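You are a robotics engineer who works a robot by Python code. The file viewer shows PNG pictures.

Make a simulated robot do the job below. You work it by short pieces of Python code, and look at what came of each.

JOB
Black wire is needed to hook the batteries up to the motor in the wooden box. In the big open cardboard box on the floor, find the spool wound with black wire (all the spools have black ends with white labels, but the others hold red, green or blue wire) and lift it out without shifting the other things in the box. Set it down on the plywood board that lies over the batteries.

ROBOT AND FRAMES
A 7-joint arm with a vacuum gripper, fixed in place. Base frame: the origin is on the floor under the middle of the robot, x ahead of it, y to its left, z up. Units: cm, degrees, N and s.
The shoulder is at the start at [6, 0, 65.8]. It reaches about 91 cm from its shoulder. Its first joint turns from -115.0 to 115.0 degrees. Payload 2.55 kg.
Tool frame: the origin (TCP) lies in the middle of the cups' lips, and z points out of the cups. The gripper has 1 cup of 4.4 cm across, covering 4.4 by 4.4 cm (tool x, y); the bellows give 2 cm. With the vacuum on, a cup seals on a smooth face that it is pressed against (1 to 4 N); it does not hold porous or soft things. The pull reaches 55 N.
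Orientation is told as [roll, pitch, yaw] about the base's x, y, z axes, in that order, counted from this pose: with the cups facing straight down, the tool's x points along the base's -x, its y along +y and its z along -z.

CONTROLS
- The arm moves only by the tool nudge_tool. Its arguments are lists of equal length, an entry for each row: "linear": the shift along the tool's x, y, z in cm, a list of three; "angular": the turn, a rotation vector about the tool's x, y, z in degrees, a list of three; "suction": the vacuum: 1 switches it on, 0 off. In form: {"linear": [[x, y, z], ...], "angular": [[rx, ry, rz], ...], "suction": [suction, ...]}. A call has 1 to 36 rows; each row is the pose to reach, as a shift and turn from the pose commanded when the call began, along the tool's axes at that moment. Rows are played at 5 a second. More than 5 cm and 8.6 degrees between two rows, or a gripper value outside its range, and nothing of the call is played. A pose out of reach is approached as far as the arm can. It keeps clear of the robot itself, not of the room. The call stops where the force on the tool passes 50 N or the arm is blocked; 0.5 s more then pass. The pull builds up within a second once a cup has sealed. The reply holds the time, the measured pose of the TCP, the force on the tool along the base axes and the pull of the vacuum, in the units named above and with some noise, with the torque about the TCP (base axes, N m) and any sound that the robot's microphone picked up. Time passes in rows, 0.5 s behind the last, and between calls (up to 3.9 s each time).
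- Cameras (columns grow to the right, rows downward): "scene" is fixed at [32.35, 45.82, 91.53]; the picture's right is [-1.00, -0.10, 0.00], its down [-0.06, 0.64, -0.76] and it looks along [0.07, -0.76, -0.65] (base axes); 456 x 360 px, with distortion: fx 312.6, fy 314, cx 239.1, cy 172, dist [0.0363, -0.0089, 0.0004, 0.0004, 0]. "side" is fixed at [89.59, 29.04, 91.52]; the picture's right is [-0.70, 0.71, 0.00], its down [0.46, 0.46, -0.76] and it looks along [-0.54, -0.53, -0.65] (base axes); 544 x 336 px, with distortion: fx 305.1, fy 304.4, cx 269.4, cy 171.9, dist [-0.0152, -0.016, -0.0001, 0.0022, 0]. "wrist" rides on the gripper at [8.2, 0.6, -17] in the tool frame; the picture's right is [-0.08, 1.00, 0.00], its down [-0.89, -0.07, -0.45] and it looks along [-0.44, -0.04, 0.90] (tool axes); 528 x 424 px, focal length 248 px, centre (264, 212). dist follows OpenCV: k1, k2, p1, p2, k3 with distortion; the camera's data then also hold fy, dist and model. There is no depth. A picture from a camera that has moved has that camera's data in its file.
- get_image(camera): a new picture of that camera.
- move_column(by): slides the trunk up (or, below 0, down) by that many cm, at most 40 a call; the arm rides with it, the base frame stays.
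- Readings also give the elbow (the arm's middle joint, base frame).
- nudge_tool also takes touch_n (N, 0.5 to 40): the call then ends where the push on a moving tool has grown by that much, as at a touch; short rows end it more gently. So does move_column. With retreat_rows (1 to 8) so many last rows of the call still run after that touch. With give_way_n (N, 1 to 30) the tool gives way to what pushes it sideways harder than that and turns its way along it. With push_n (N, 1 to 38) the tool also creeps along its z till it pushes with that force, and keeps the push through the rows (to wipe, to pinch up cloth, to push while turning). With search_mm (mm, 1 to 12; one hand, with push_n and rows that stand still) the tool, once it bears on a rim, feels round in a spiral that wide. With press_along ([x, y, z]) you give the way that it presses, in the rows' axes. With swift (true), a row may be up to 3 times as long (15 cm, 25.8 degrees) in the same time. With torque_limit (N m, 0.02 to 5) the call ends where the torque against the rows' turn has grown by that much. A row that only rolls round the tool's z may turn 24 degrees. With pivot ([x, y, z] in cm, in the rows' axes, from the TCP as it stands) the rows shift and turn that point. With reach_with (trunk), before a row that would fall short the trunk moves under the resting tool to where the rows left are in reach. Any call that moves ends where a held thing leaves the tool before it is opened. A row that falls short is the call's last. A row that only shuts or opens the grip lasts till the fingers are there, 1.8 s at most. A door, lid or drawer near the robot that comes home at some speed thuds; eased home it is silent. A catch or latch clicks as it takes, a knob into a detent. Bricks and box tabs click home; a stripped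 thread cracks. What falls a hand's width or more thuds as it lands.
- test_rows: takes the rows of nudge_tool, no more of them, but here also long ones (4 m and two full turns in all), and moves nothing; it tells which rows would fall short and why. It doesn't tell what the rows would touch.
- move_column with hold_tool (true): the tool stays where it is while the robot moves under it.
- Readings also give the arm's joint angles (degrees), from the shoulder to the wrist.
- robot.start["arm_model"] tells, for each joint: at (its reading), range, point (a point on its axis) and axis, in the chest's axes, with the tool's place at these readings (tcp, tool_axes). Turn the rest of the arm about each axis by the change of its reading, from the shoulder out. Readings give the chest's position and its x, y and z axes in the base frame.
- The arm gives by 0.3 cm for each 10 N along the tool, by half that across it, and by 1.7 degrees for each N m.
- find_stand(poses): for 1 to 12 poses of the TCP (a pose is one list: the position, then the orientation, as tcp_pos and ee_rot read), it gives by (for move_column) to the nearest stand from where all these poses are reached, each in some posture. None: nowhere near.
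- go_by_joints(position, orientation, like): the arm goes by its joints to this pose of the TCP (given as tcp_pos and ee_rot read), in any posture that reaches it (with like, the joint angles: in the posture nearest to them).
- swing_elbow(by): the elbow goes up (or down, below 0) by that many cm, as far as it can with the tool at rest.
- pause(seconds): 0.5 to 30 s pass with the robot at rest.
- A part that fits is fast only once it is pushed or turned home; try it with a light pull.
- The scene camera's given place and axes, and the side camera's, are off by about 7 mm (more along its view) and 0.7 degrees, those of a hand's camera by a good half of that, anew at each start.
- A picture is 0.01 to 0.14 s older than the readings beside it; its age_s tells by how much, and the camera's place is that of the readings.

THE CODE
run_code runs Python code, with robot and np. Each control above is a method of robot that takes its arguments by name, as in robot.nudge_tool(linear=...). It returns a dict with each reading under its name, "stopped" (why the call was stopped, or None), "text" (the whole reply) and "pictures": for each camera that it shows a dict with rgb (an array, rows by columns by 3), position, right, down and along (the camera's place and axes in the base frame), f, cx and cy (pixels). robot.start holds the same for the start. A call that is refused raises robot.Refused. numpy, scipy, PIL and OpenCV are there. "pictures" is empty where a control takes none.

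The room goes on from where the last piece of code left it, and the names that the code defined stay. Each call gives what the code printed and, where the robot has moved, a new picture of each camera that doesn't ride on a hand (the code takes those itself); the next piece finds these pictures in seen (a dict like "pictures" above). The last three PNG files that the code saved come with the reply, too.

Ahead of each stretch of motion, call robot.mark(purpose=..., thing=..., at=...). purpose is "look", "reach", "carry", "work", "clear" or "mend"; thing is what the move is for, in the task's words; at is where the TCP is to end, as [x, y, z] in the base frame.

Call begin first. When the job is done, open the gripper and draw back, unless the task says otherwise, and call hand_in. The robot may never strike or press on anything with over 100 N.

Request:
begin()

```text
The code runs in /workdir/runs/start0.
t: 0.0
tcp_pos: [30.59, -27.22, 53.18]
ee_rot: [0.0, 0.0, 0.0]
force: [-0.4, 0.7, -0.9]
ft_torque: [-0.02, 0.01, 0.02]
pull: 0.1
joint angles: [47.8, 5.6, 8.0, 111.3, 0.0, 55.0, -47.8]
elbow: [11.88, -6.57, 95.65]
trunk travel left (down, up): [-21.0, 78.0]
chest position: [0.05, 0.04, 65.82]
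chest axes: [[1.0, 0.0, -0.0001], [0.0, 1.0, -0.0002], [0.0001, 0.0002, 1.0]]
at 0 s; pictures: scene, side
```

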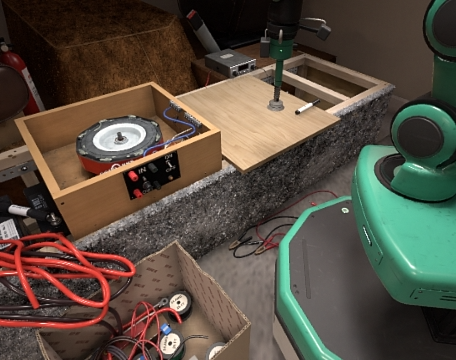

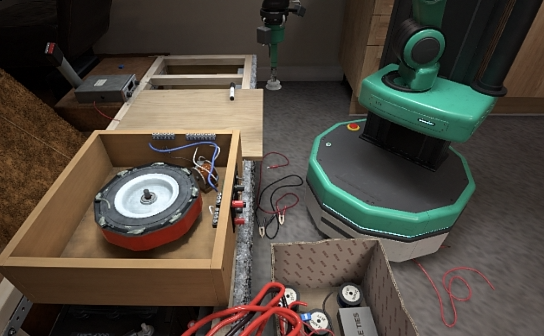

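```python
from PIL import Image
import cv2
print(robot.start.keys())
print(robot.start['arm_model'])
for c in ['scene','side','wrist']:
    r=robot.get_image(camera=c)
    p=r['pictures'][c]
    print({k:v for k,v in p.items() if k!='rgb'})
    im=Image.fromarray(p['rgb']); im.resize((im.width*3,im.height*3),Image.LANCZOS).save(c+'.png')
```

```text
dict_keys(['stopped', 'text', 't', 'tcp_pos', 'ee_rot', 'force', 'ft_torque', 'pull', 'joint angles', 'elbow', 'trunk travel left (down, up)', 'chest position', 'chest axes', 'pictures', 'arm_model'])
{'at': [47.81, 5.65, 8.04, 111.3, 0.0, 55.0, -47.81], 'range': [[-112.0, 112.0], [-18.0, 155.0], [-26.0, 95.0], [2.0, 147.0], [-164.0, 164.0], [-115.0, 55.0], [-172.0, 172.0]], 'point': [[6.0, -0.01, -9.98], [6.0, -0.01, 0.02], [7.03, -1.16, 15.63], [11.86, -6.49, 30.03], [18.8, -14.15, 27.15], [30.63, -27.2, 14.82], [30.64, -27.2, 7.82]], 'axis': [[0.0001, 0.0002, -1.0], [0.7409, 0.6716, 0.0002], [0.7409, 0.6716, 0.0002], [0.7409, 0.6716, 0.0002], [0.5502, -0.6069, -0.5735], [0.7409, 0.6716, 0.0002], [0.0001, 0.0001, -1.0]], 'slides': [False, False, False, False, False, False, False], 'tcp': [30.64, -27.2, -12.48], 'tool_axes': [[-1.0, 0.0, -0.0001], [0.0, 1.0, 0.0001], [0.0001, 0.0001, -1.0]]}
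{'position': array([32.35, 45.82, 91.53]), 'right': array([-0.9954, -0.0962,  0.    ]), 'down': array([-0.062 ,  0.6422, -0.764 ]), 'along': array([ 0.0735, -0.7605, -0.6452]), 'f': 312.6, 'cx': 239.1, 'cy': 172.0, 'fy': 314.0, 'dist': array([ 0.0363, -0.0089,  0.0004,  0.0004,  0.    ]), 'model': 'radial', 'age_s': 0.049}
{'position': array([89.59, 29.04, 91.52]), 'right': array([-0.7041,  0.7101,  0.    ]), 'down': array([ 0.4644,  0.4605, -0.7564]), 'along': array([-0.5371, -0.5326, -0.6541]), 'f': 305.1, 'cx': 269.4, 'cy': 171.9, 'fy': 304.4, 'dist': array([-0.0152, -0.016 , -0.0001,  0.0022,  0.    ]), 'model': 'radial', 'age_s': 0.051}
{'position': array([ 22.44, -26.48,  70.21]), 'right': array([7.77e-02, 9.97e-01, 6.00e-04]), 'down': array([ 0.8926, -0.0698,  0.4454]), 'along': array([ 0.4441, -0.034 , -0.8953]), 'f': 247.5, 'cx': 264.0, 'cy': 212.0, 'age_s': 0.015}
at 0 s; pictures: scene.png, side.png, wrist.png
```

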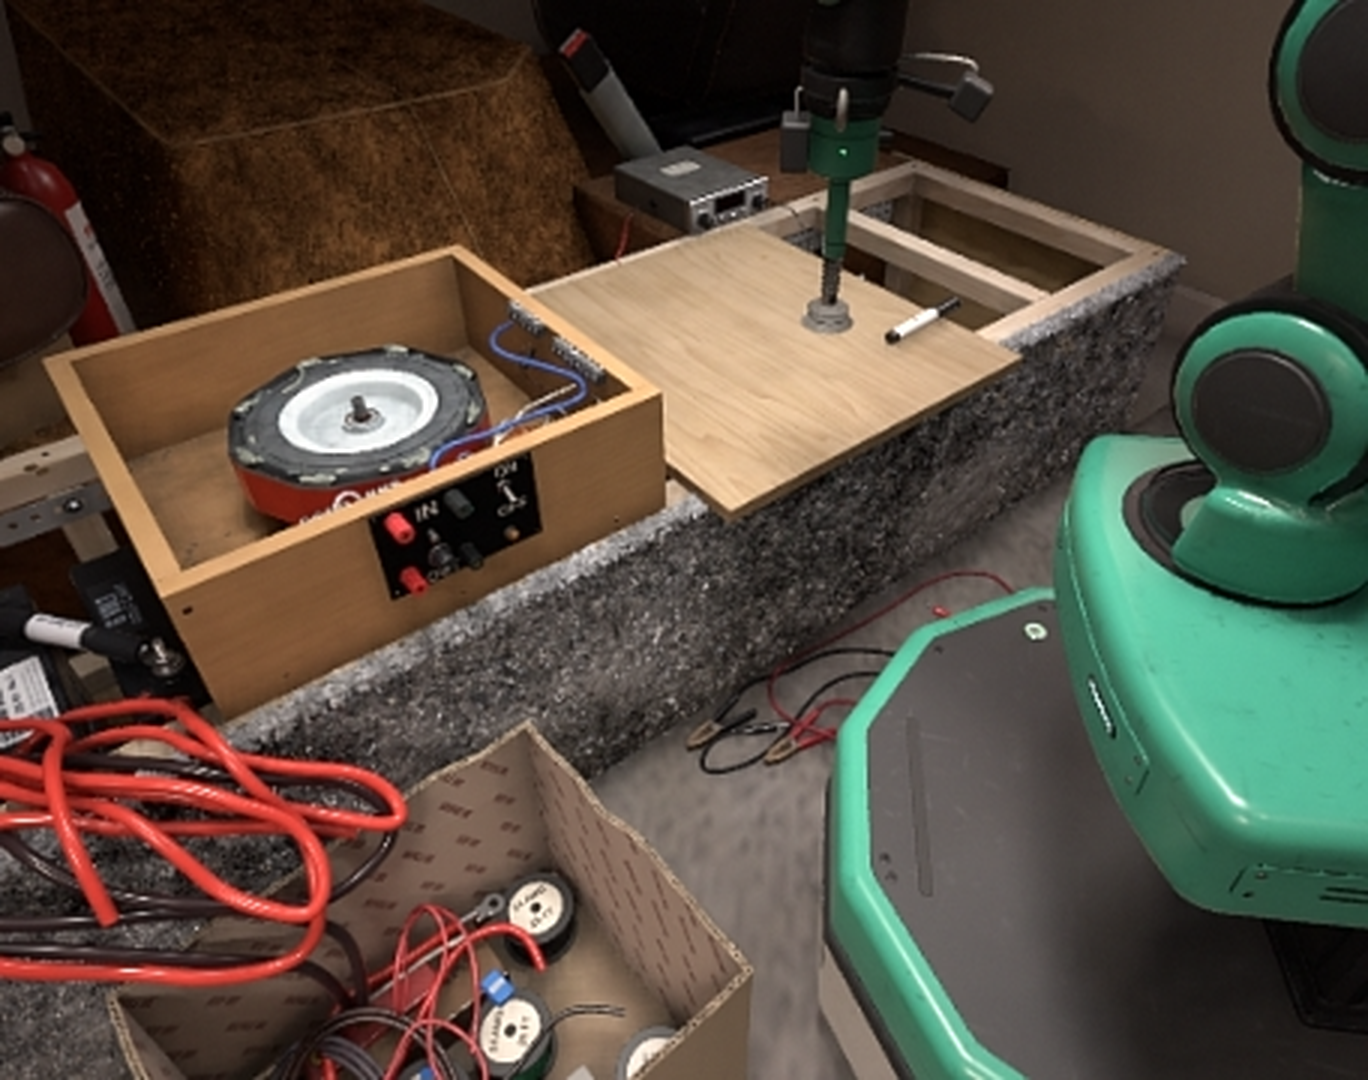

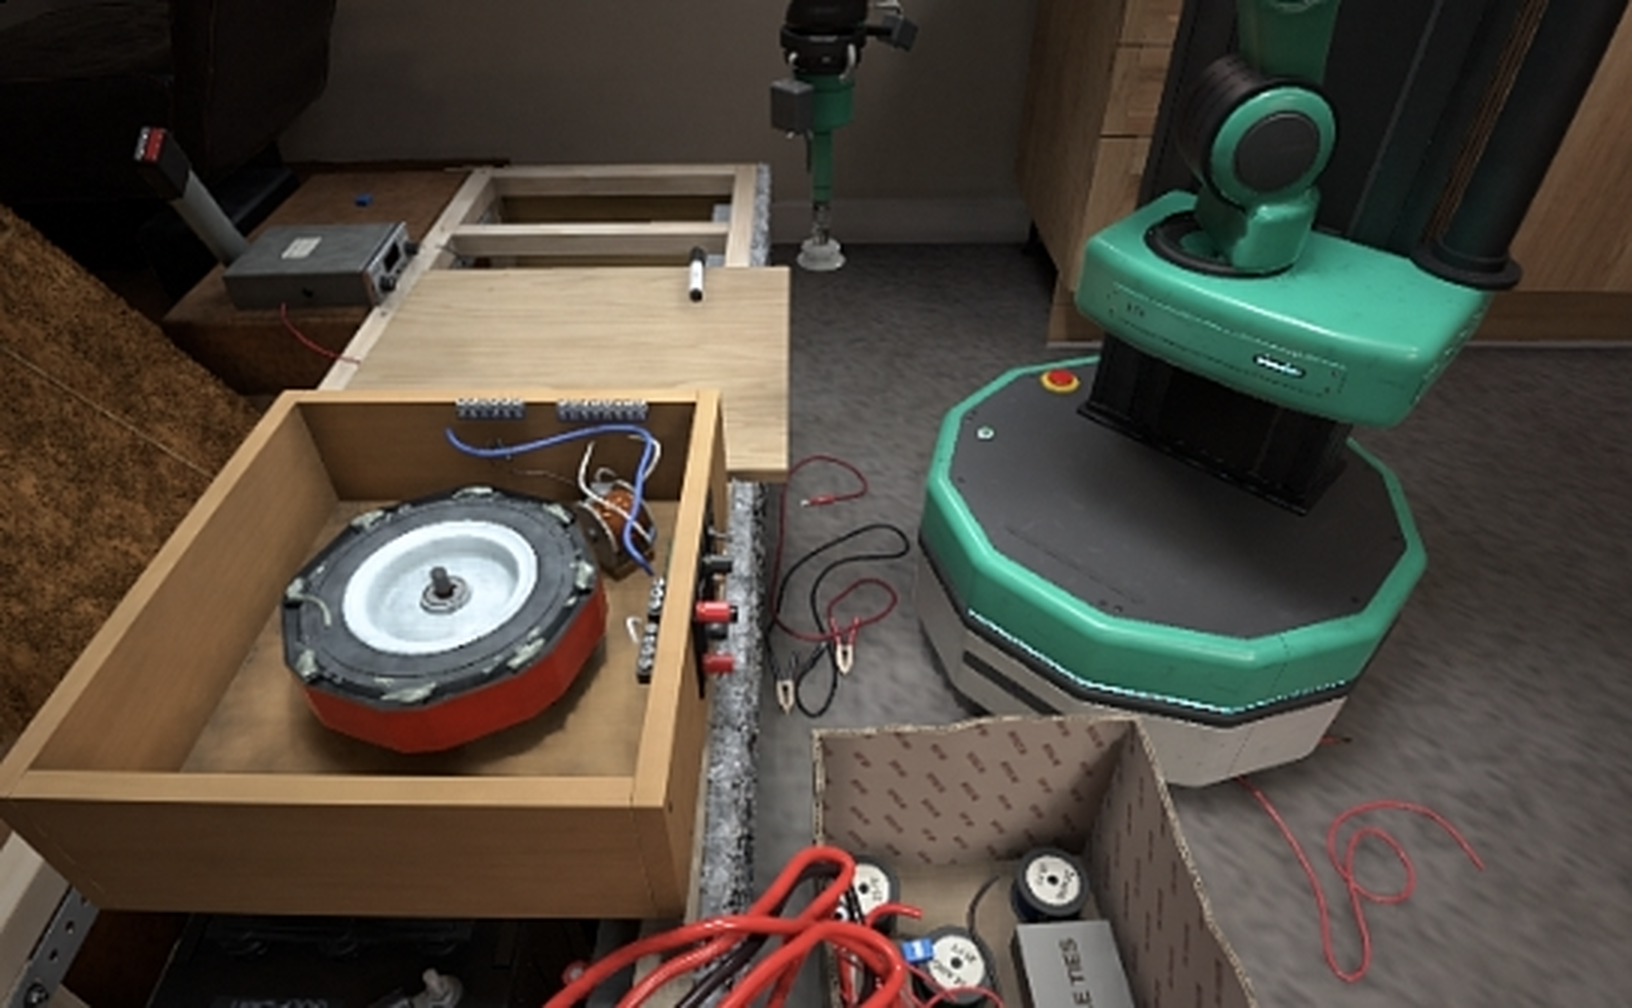

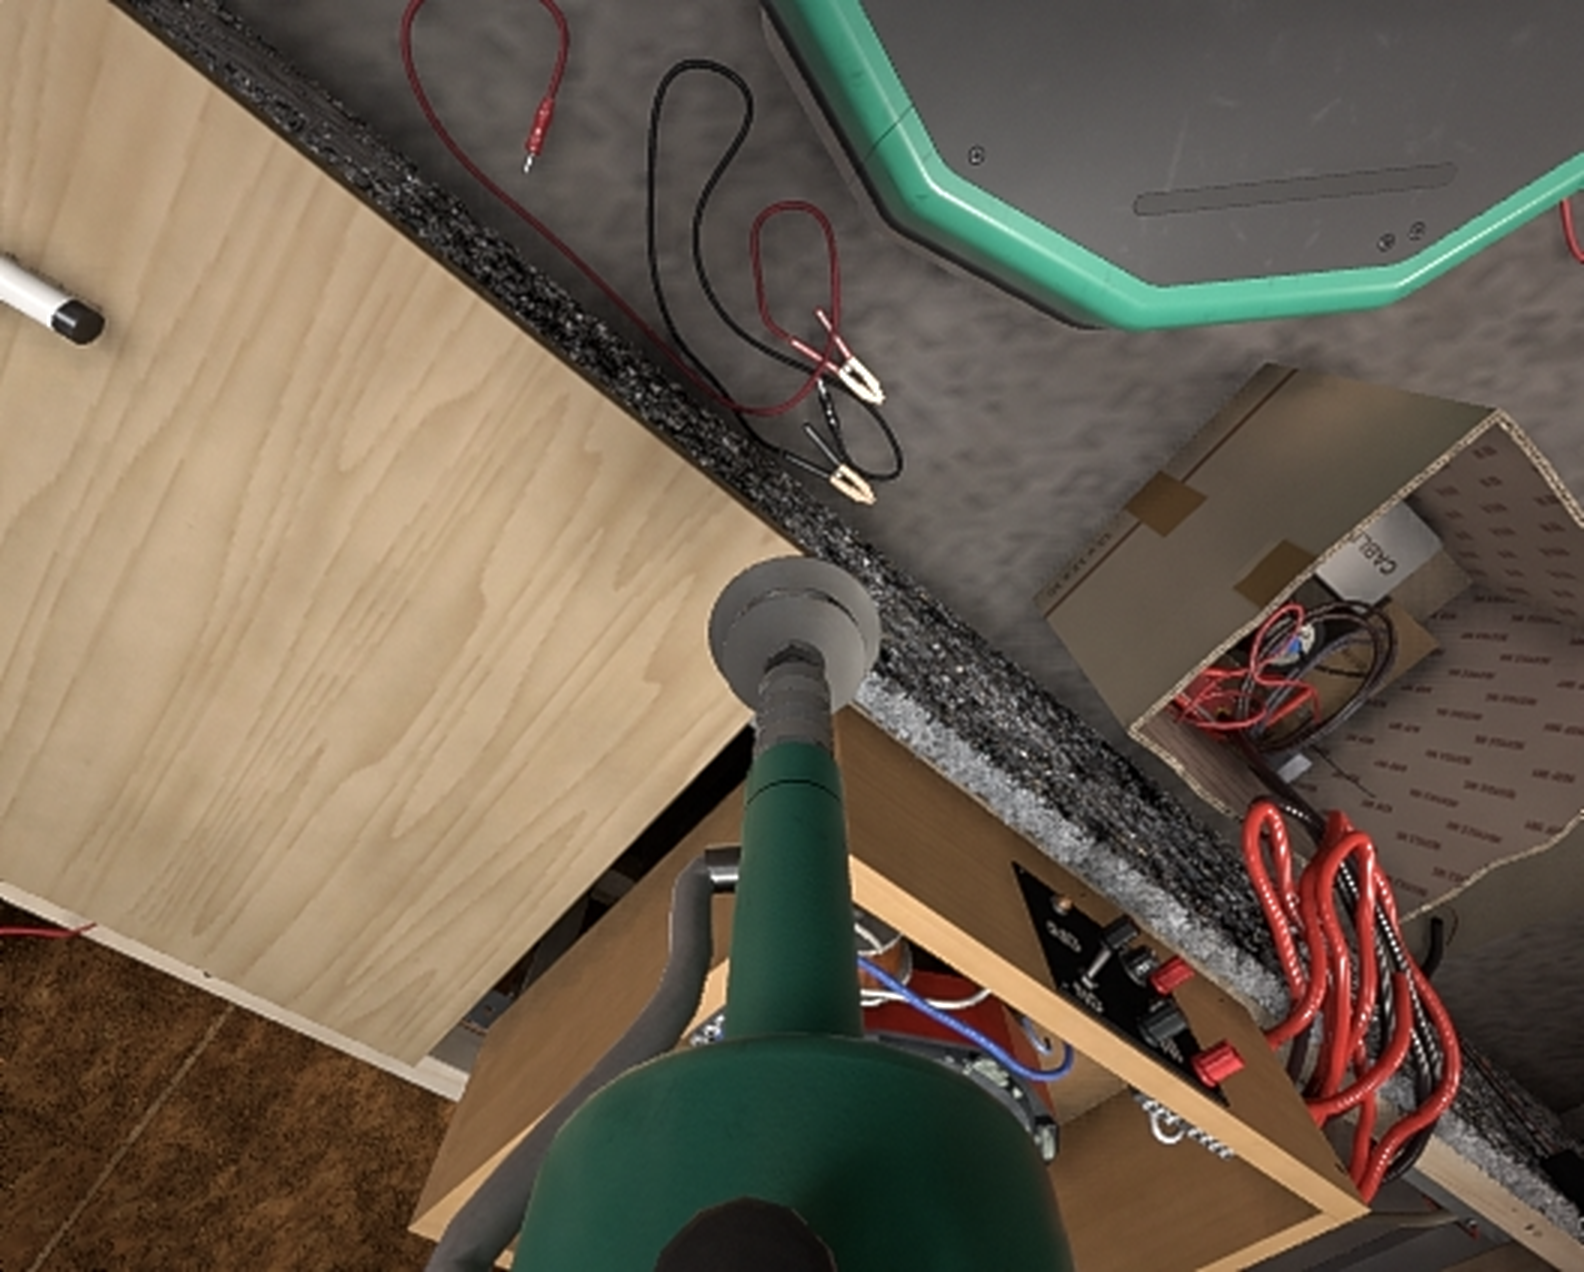

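```python
def grab(c,n=6):
    ps=[robot.get_image(camera=c)['pictures'][c] for _ in range(n)]
    p=dict(ps[0]); p['rgb']=np.mean([q['rgb'].astype(float) for q in ps],0)
    for k in ['position','right','down','along']: p[k]=np.mean([q[k] for q in ps],0)
    return p
def K(p): return np.array([[p['f'],0,p['cx']],[0,p.get('fy',p['f']),p['cy']],[0,0,1.]])
def ray(p,uv):
    d=np.array(p.get('dist',np.zeros(5)),float)
    x,y=cv2.undistortPoints(np.array([[uv]],float),K(p),d)[0,0]
    v=p['right']*x+p['down']*y+p['along']; return p['position'],v/np.linalg.norm(v)
def atz(p,uv,z):
    o,v=ray(p,uv); return o+v*(z-o[2])/v[2]
def tri(*obs):
    A=np.zeros((3,3));b=np.zeros(3);R=[]
    for p,uv in obs:
        o,v=ray(p,uv);M=np.eye(3)-np.outer(v,v);A+=M;b+=M@o;R.append((o,M))
    X=np.linalg.solve(A,b); return X.round(2),[round(float(np.linalg.norm(M@(X-o))),2) for o,M in R]
def proj(p,X):
    X=np.atleast_2d(np.array(X,float))-p['position']
    c=np.stack([X@p['right'],X@p['down'],X@p['along']],1)
    return cv2.projectPoints(c,np.zeros(3),np.zeros(3),K(p),np.array(p.get('dist',np.zeros(5)),float))[0][:,0]
def crop(p,box,s,name,g=1.0):
    a=(255*(np.clip(p['rgb'],0,255)/255)**g).astype(np.uint8)
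    im=Image.fromarray(a).crop(box); im.resize((im.width*s,im.height*s),Image.BICUBIC).save(name)
S0,D0,W0=grab('scene'),grab('side'),grab('wrist')
u=lambda x,y:(x/3-.5,y/3-.5)
print('spool A',tri((S0,u(535,907)),(D0,u(864,888))))
print('spool B',tri((S0,u(511,1031)),(D0,u(956,963))))
print('spool C',atz(D0,u(1053,880),6))
print('box c1',tri((S0,u(528,722)),(D0,u(815,733)),(W0,u(1133,733))))
print('box c2',tri((S0,u(750,968)),(D0,u(1137,718)),(W0,u(1500,412))))
print('box c4',atz(S0,u(112,992),28))
print('board',tri((S0,u(728,512)),(D0,u(787,470))),tri((S0,u(1021,355)),(D0,u(789,267))),tri((S0,u(748,224)),(D0,u(425,270))))
print('wood',tri((S0,u(661,391)),(D0,u(719,391))),tri((S0,u(163,594)),(D0,u(660,805)),(W0,u(1368,1211))))
print('marker',tri((S0,u(891,338)),(D0,u(696,297)),(W0,u(88,325))))
print('cup',tri((S0,u(826,320)),(D0,u(821,259))))
crop(S0,(100,260,260,360),9,'a.png',0.6)
crop(D0,(260,260,400,336),10,'b.png',0.6)
crop(W0,(370,130,528,320),7,'c.png',0.7)
```

```text
spool A (array([54.34,  1.86,  4.13]), [0.34, 0.34])
spool B (array([53.68, 12.88,  3.98]), [0.34, 0.34])
spool C [41.3170888  14.71791937  6.        ]
box c1 (array([54.58, -4.31, 24.49]), [0.56, 0.52, 0.37])
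box c2 (array([33.3 , 14.92, 24.39]), [0.34, 0.38, 0.19])
box c4 [74.27962882 22.06298981 28.        ]
board (array([ 38.17, -25.02,  32.87]), [0.51, 0.51]) (array([  5.11, -58.68,  32.71]), [0.66, 0.66]) (array([ 41.46, -97.19,  31.75]), [0.73, 0.73])
wood (array([ 44.7 , -27.17,  44.8 ]), [0.32, 0.32]) (array([75.14,  3.39, 45.71]), [0.38, 0.41, 0.35])
marker (array([ 21.78, -58.62,  34.11]), [0.83, 0.85, 0.57])
cup (array([ 30.08, -28.29,  52.38]), [0.49, 0.49])
at 0 s; pictures: a.png, b.png, c.png
```

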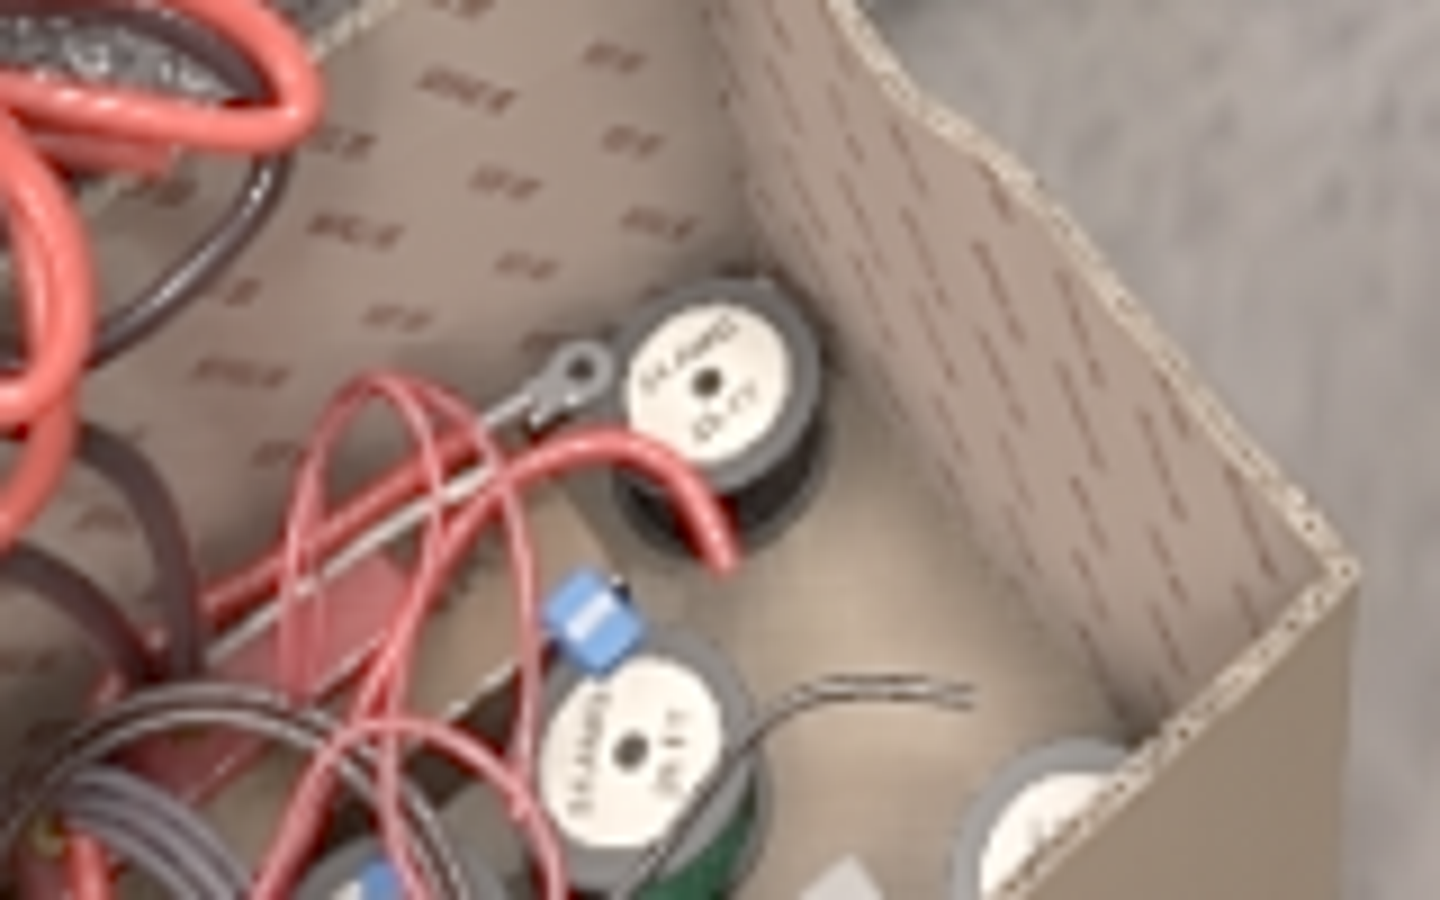

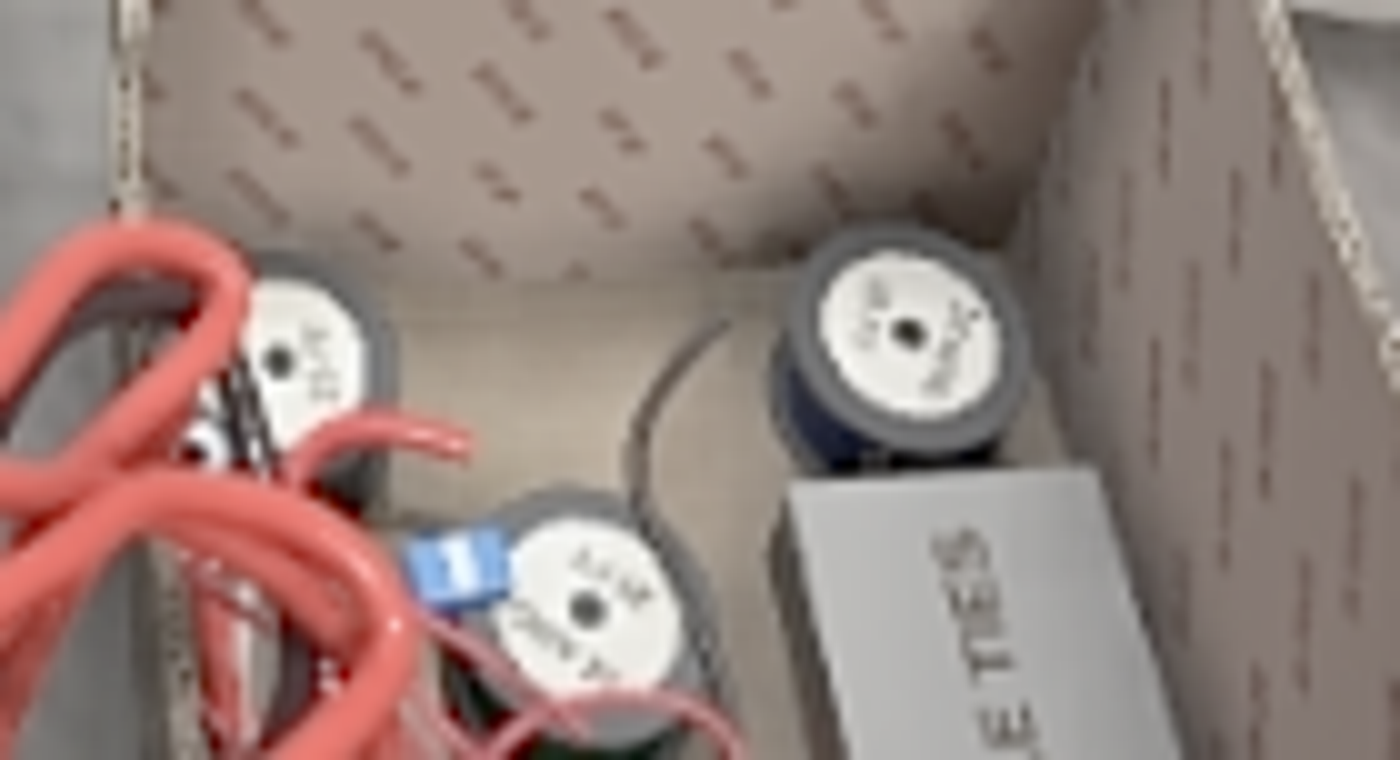

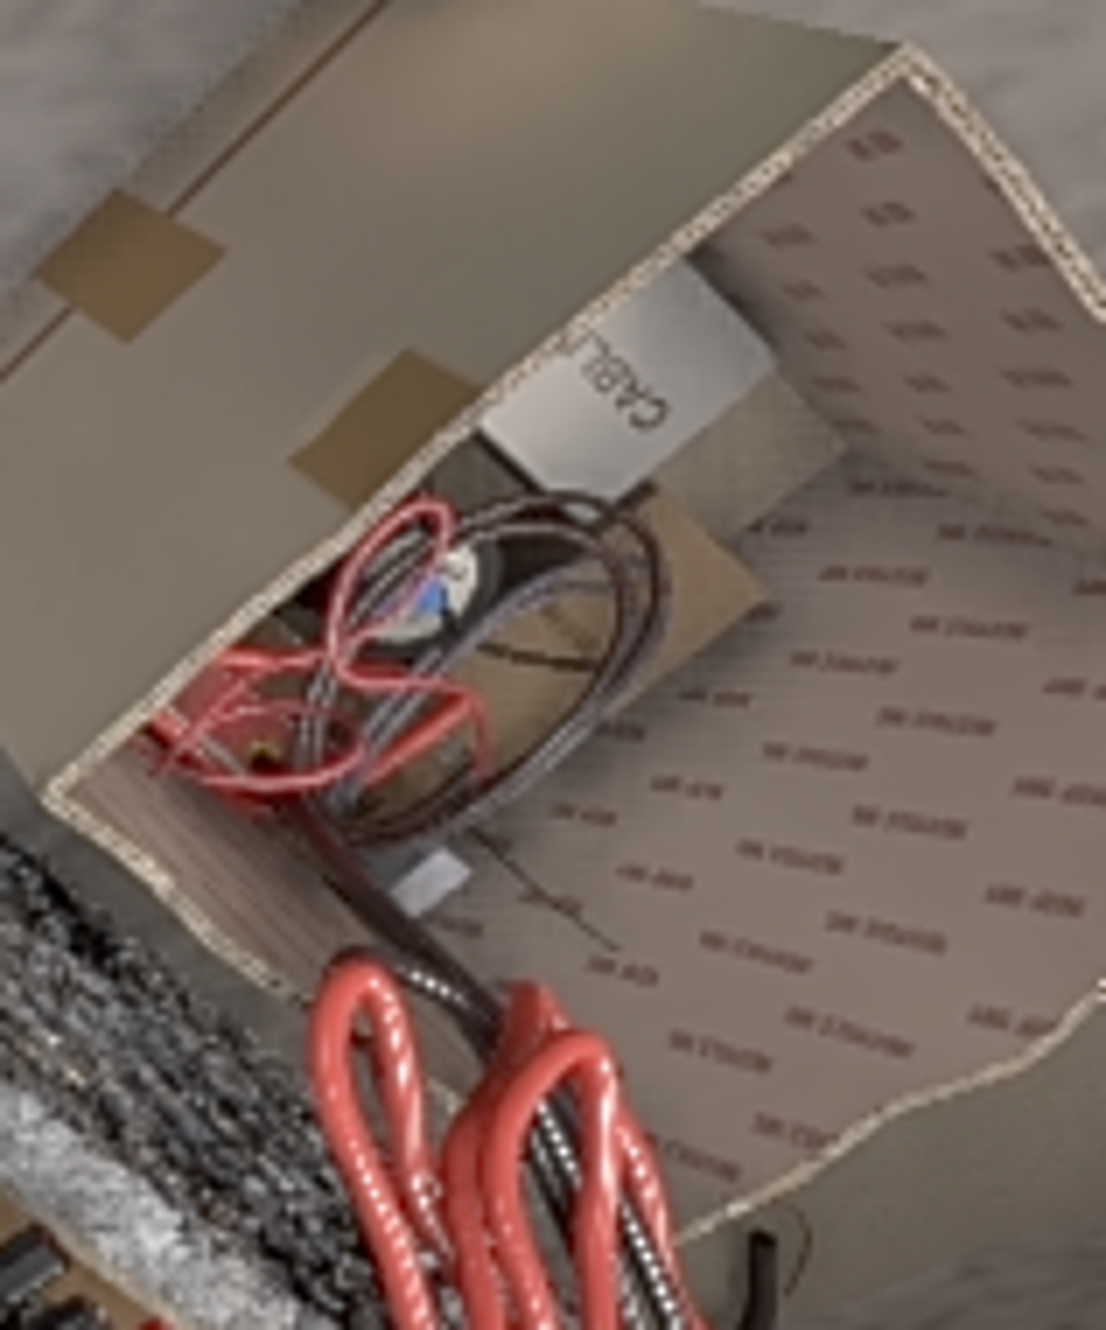

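```python
crop(S0,(240,0,350,120),10,'a.png',0.5)
crop(D0,(235,0,325,100),12,'b.png',0.5)
crop(W0,(120,170,400,424),5,'c.png',0.6)
```

```text
at 0 s; pictures: a.png, b.png, c.png
```

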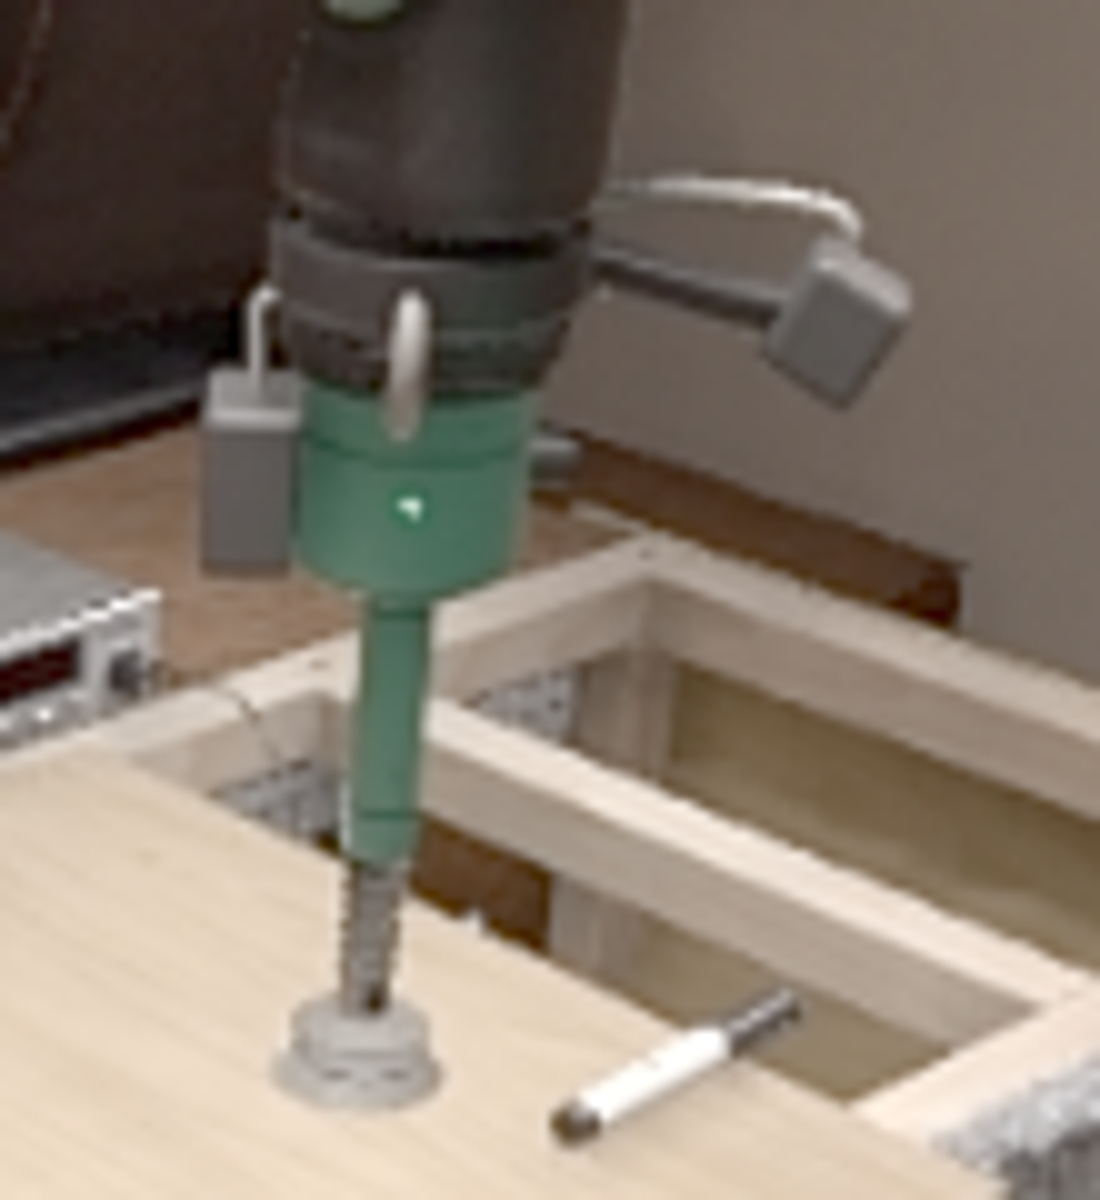

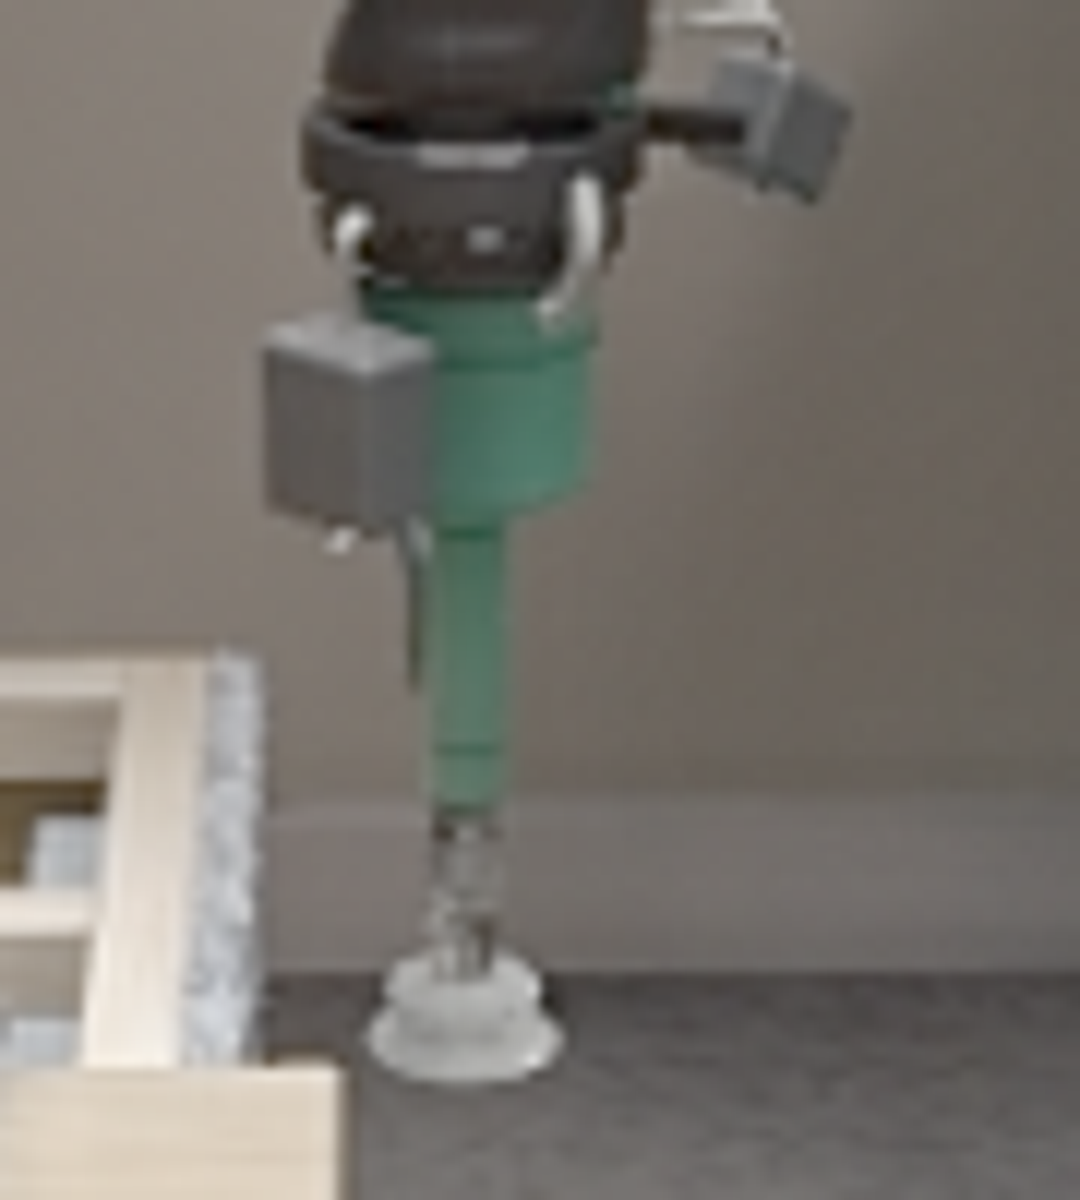

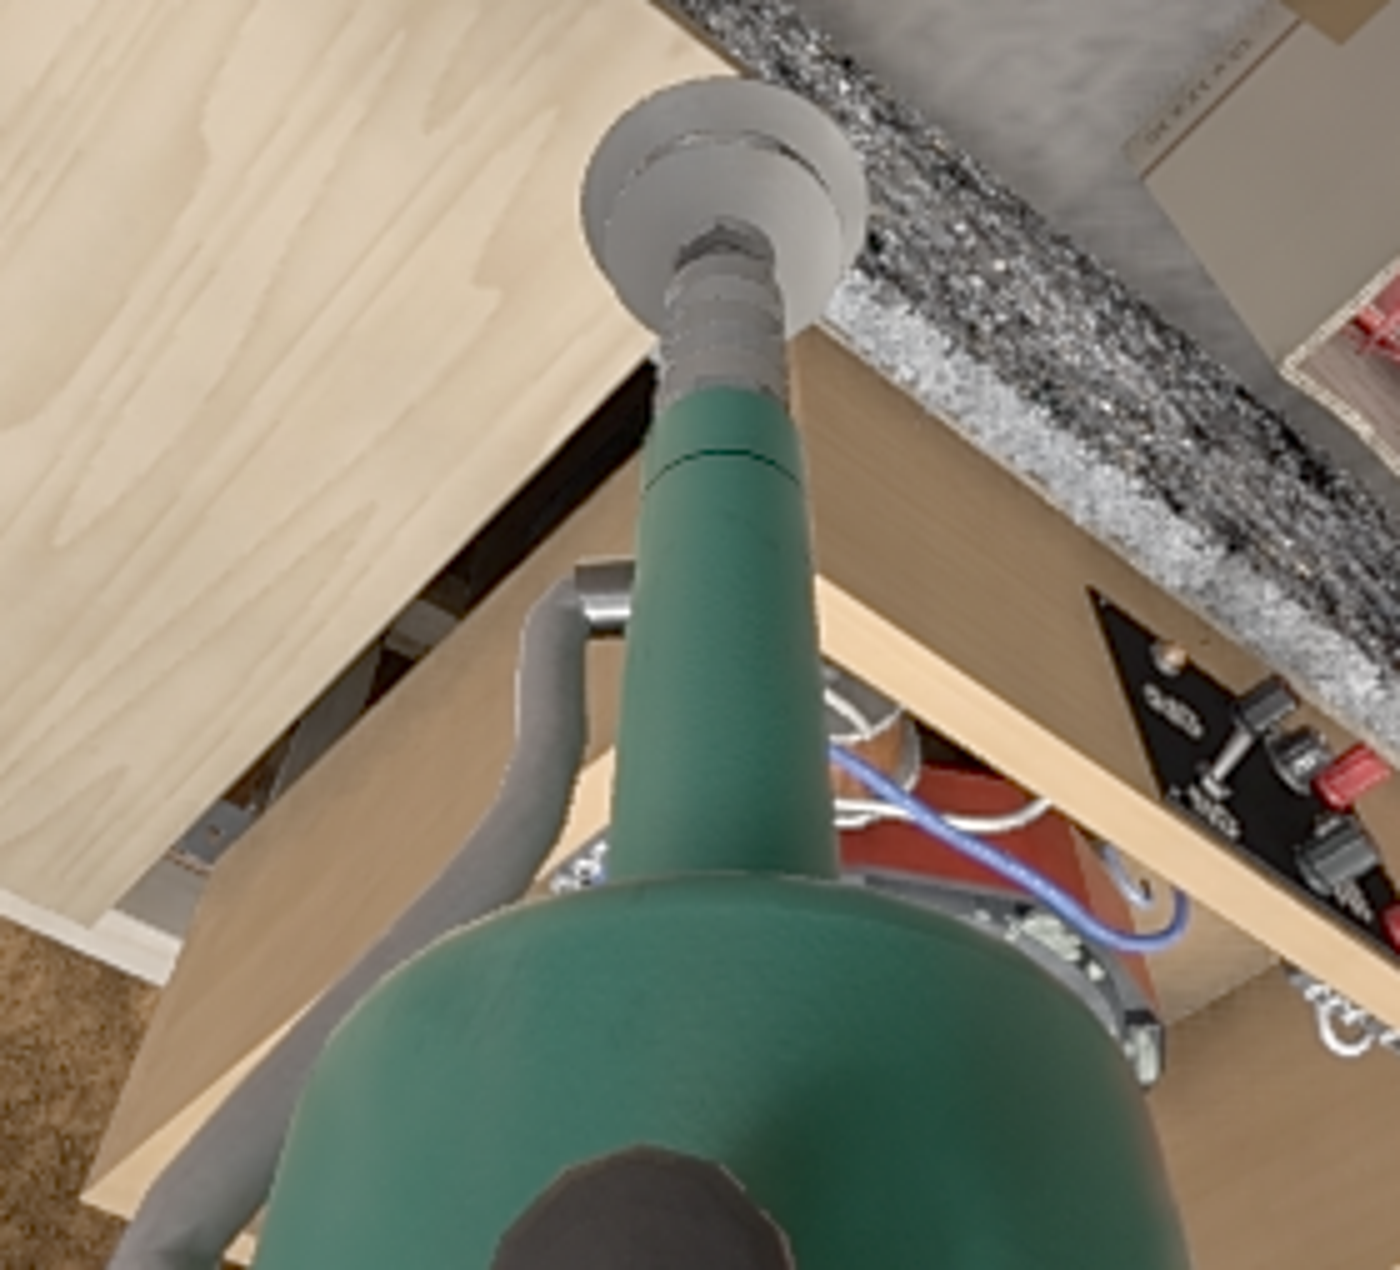

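```python
a=lambda x,y:(240+x/10-.5,y/10-.5)
b=lambda x,y:(235+x/12-.5,y/12-.5)
tcp0=np.array([30.6,-27.2,53.2])
cup,_=tri((S0,a(358,1072)),(D0,b(465,1040)));print('cup',cup,_)
def onplane(p,uv,X0,n):
    o,v=ray(p,uv);n=np.array(n,float);return o+v*((X0-o)@n)/(v@n)
c0=onplane(S0,a(358,1072),tcp0,[0,1,0])
for nm,uv in dict(cupL=(275,1072),cupR=(441,1072),valveBL=(201,560),valveTL=(205,400),bodyL=(297,540),bodyR=(520,540),flL=(272,250),flR=(595,260),wrL=(280,130),wrR=(617,110),cam=(910,300),camb=(840,405)).items():
    print(nm,(onplane(S0,a(*uv),tcp0,[0,1,0])-c0).round(1))
s=lambda x,y:(100+x/9-.5,260+y/9-.5)
d=lambda x,y:(260+x/10-.5,260+y/10-.5)
w=lambda x,y:(370+x/7-.5,130+y/7-.5)
A,_=tri((S0,s(707,383)),(D0,d(279,362)));print('A',A,_)
print('B',tri((S0,s(632,750)),(D0,d(587,609))))
print('red tip',tri((S0,s(725,570)),(D0,d(468,447))))
print('blue conn',tri((S0,s(595,618)),(D0,d(460,568))))
print('lug',tri((S0,s(581,370)),(D0,d(192,455))))
print('rim A',[ (atz(S0,s(*q),A[2])-A).round(1) for q in [(820,360),(730,275),(690,495)]])
print('loop1',tri((S0,u(400,810)),(D0,u(830,853)),(W0,u(1265,808))))
print('floor corner',atz(W0,u(1033,603),0),atz(W0,u(1270,364),0),atz(S0,s(765,270),-1), atz(D0,d(1010,255),-1))
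for yaw in [-135,-90,-45,0]:
    print(yaw,robot.find_stand(poses=[[54.3,2,4.5,0,0,yaw],[54.3,2,45,0,0,yaw],[33,-48,38,0,0,yaw]])['text'])
```

```text
cup [ 29.95 -28.38  52.2 ] [0.5, 0.5]
cupL [ 2.1  0.  -0.1]
cupR [-2.1  0.   0.1]
valveBL [ 4.6 -0.  12.9]
valveTL [ 4.7  0.  16.4]
bodyL [ 2.4  0.  13.4]
bodyR [-2.6  0.  13.5]
flL [ 3.4  0.  19.5]
flR [-3.6  0.  19.5]
wrL [ 3.3  0.  21.9]
wrR [-3.7  0.  22.4]
cam [-10.4   0.   18.8]
camb [-9.3  0.  16.6]
A [54.32  1.81  3.91] [0.34, 0.34]
B (array([53.7 , 12.87,  4.12]), [0.32, 0.32])
red tip (array([52.32,  7.47,  3.82]), [0.35, 0.35])
blue conn (array([55.61,  9.73,  4.89]), [0.27, 0.27])
lug (array([58.36,  2.01,  4.34]), [0.3, 0.3])
rim A [array([-3.4, -0.7, -0. ]), array([ 0.2, -3.3, -0. ]), array([-0.3,  3.9, -0. ])]
loop1 (array([62.02,  5.56, 25.51]), [0.53, 1.22, 0.82])
floor corner [55.22876273 -4.18315771  0.        ] [33.39104246 15.39071689  0.        ] [54.5860771  -4.45697974 -1.        ] [32.80025468 14.34768424 -1.        ]
-135 by: 0.0
-90 by: 0.0
-45 by: 0.0
0 by: 0.0
at 0 s; pictures: scene, side
```

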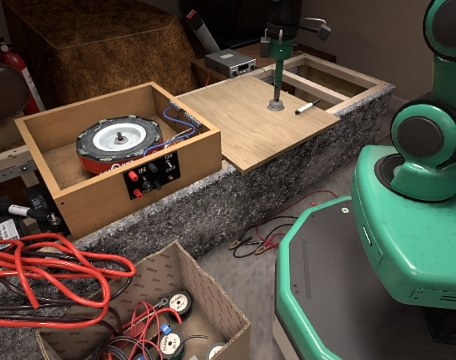

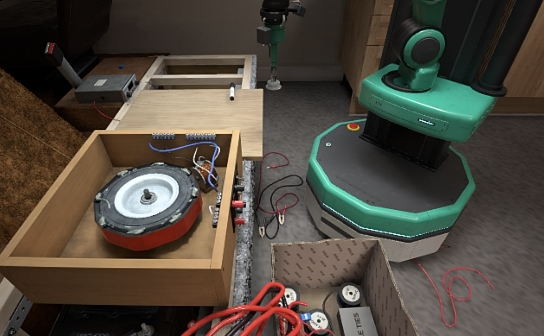

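```python
from scipy.spatial.transform import Rotation as Ro, Slerp
R0=np.diag([-1.,1,-1])
def Rof(e): return Ro.from_euler('xyz',e,degrees=True).as_matrix()@R0
def eof(R): return Ro.from_matrix(R@R0).as_euler('xyz',degrees=True)
cmd={'p':np.array([30.62,-27.2,53.25]),'R':Rof([0,0,0])}
def rows(Ps,Rs,suc):
    return dict(linear=[(cmd['R'].T@(np.array(p)-cmd['p'])).tolist() for p in Ps],
      angular=[Ro.from_matrix(cmd['R'].T@R).as_rotvec(degrees=True).tolist() for R in Rs],suction=[suc]*len(Ps))
def ease(n,k=3):
    v=np.minimum(np.minimum(np.arange(1,n+1),np.arange(n,0,-1)),k).astype(float); return np.cumsum(v)/v.sum()
def slerp(Ra,Rb,t): return Slerp([0,1],Ro.from_matrix([Ra,Rb]))(np.clip(t,0,1)).as_matrix()
def lean(yaw,tilt,az):
    ax=np.array([-np.sin(np.radians(az)),np.cos(np.radians(az)),0])
    return Ro.from_rotvec(ax*tilt,degrees=True).as_matrix()@Rof([0,0,yaw])
def go(Ps,Rs,suc,**k):
    r=robot.nudge_tool(**rows(Ps,Rs,suc),**k)
    if r['stopped'] is None: cmd['p'],cmd['R']=np.array(Ps[-1]),Rs[-1]
    else: cmd['p'],cmd['R']=np.array(r['tcp_pos']),Rof(r['ee_rot'])
    print(r['text']); return r
def bez(C,t):
    from math import comb
    C=np.array(C,float);n=len(C)-1;q=np.linspace(0,1,400)[:,None]
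    X=sum(comb(n,i)*q**i*(1-q)**(n-i)*C[i] for i in range(n+1))
    L=np.r_[0,np.cumsum(np.linalg.norm(np.diff(X,axis=0),axis=1))]
    return np.stack([np.interp(np.array(t)*L[-1],L,X[:,i]) for i in range(3)],1)
Rg=lean(-88,5,92); print(eof(Rg),Rg[:,2])
H=np.array([54.6,5.6,32])
t=ease(16)
Ps=bez([cmd['p'],[41,-9,53],[53,5.5,47],H],t);Rs=slerp(cmd['R'],Rg,t)
print(Ps.round(1))
print(robot.test_rows(**rows(list(Ps)+[[54.8,3,15],[54.8,3,3.5]],list(Rs)+[Rg,Rg],0))['text'])
```

```text
[  0.  -5. -88.] [ 0.00304169 -0.08710265 -0.9961947 ]
[[ 31.2 -26.2  53.2]
 [ 32.4 -24.1  53.1]
 [ 34.3 -21.   52.9]
 [ 36.2 -18.   52.6]
 [ 38.1 -15.   52.1]
 [ 40.1 -12.1  51.4]
 [ 42.1  -9.2  50.5]
 [ 44.1  -6.5  49.4]
 [ 46.1  -3.8  48. ]
 [ 48.   -1.3  46.3]
 [ 49.9   1.   44.3]
 [ 51.5   2.9  41.8]
 [ 53.    4.4  38.8]
 [ 54.    5.3  35.5]
 [ 54.4   5.6  33.2]
 [ 54.6   5.6  32. ]]
every row is in reach
at 0 s; pictures: scene, side
```

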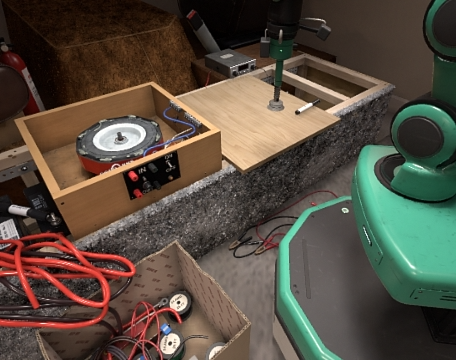

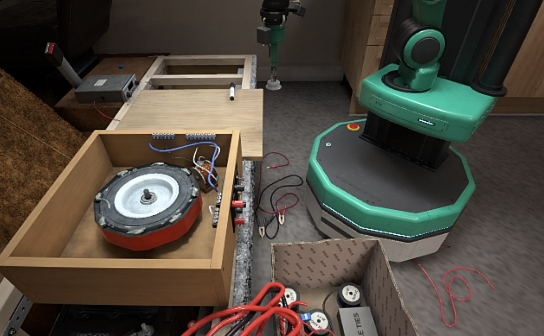

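```python
robot.mark(purpose='reach',thing='spool wound with black wire',at=H.tolist())
r=go(Ps,Rs,0)
W1=grab('wrist');S1=grab('scene');D1=grab('side')
print({k:v for k,v in W1.items() if k!='rgb'})
crop(W1,(0,0,528,424),3,'a.png',0.7)
crop(S1,(60,130,290,360),5,'b.png',0.7)
crop(D1,(200,100,436,336),5,'c.png',0.7)
```

```text
t: 3.7
tcp_pos: [54.52, 5.67, 31.96]
ee_rot: [-0.2, -5.2, -88.1]
force: [-1.3, 0.0, 0.2]
ft_torque: [0.02, 0.03, -0.01]
pull: 0.1
joint angles: [-9.5, 45.0, 15.1, 80.9, -8.0, 40.0, 103.6]
elbow: [32.1, 4.33, 81.52]
joints allow a turn about the tool's z of: [60.0, -270.0]
trunk travel left (down, up): [-21.0, 78.0]
chest position: [-0.0, 0.11, 65.69]
chest axes: [[1.0, 0.0, -0.0013], [0.0, 1.0, -0.0014], [0.0013, 0.0014, 1.0]]
{'position': array([54.97, 15.51, 48.15]), 'right': array([ 0.999 , -0.0434,  0.0045]), 'down': array([-0.0393, -0.8503,  0.5248]), 'along': array([-0.0189, -0.5244, -0.8512]), 'f': 247.5, 'cx': 264.0, 'cy': 212.0, 'age_s': 0.019}
at 4 s; pictures: scene, side, a.png, b.png, c.png
```

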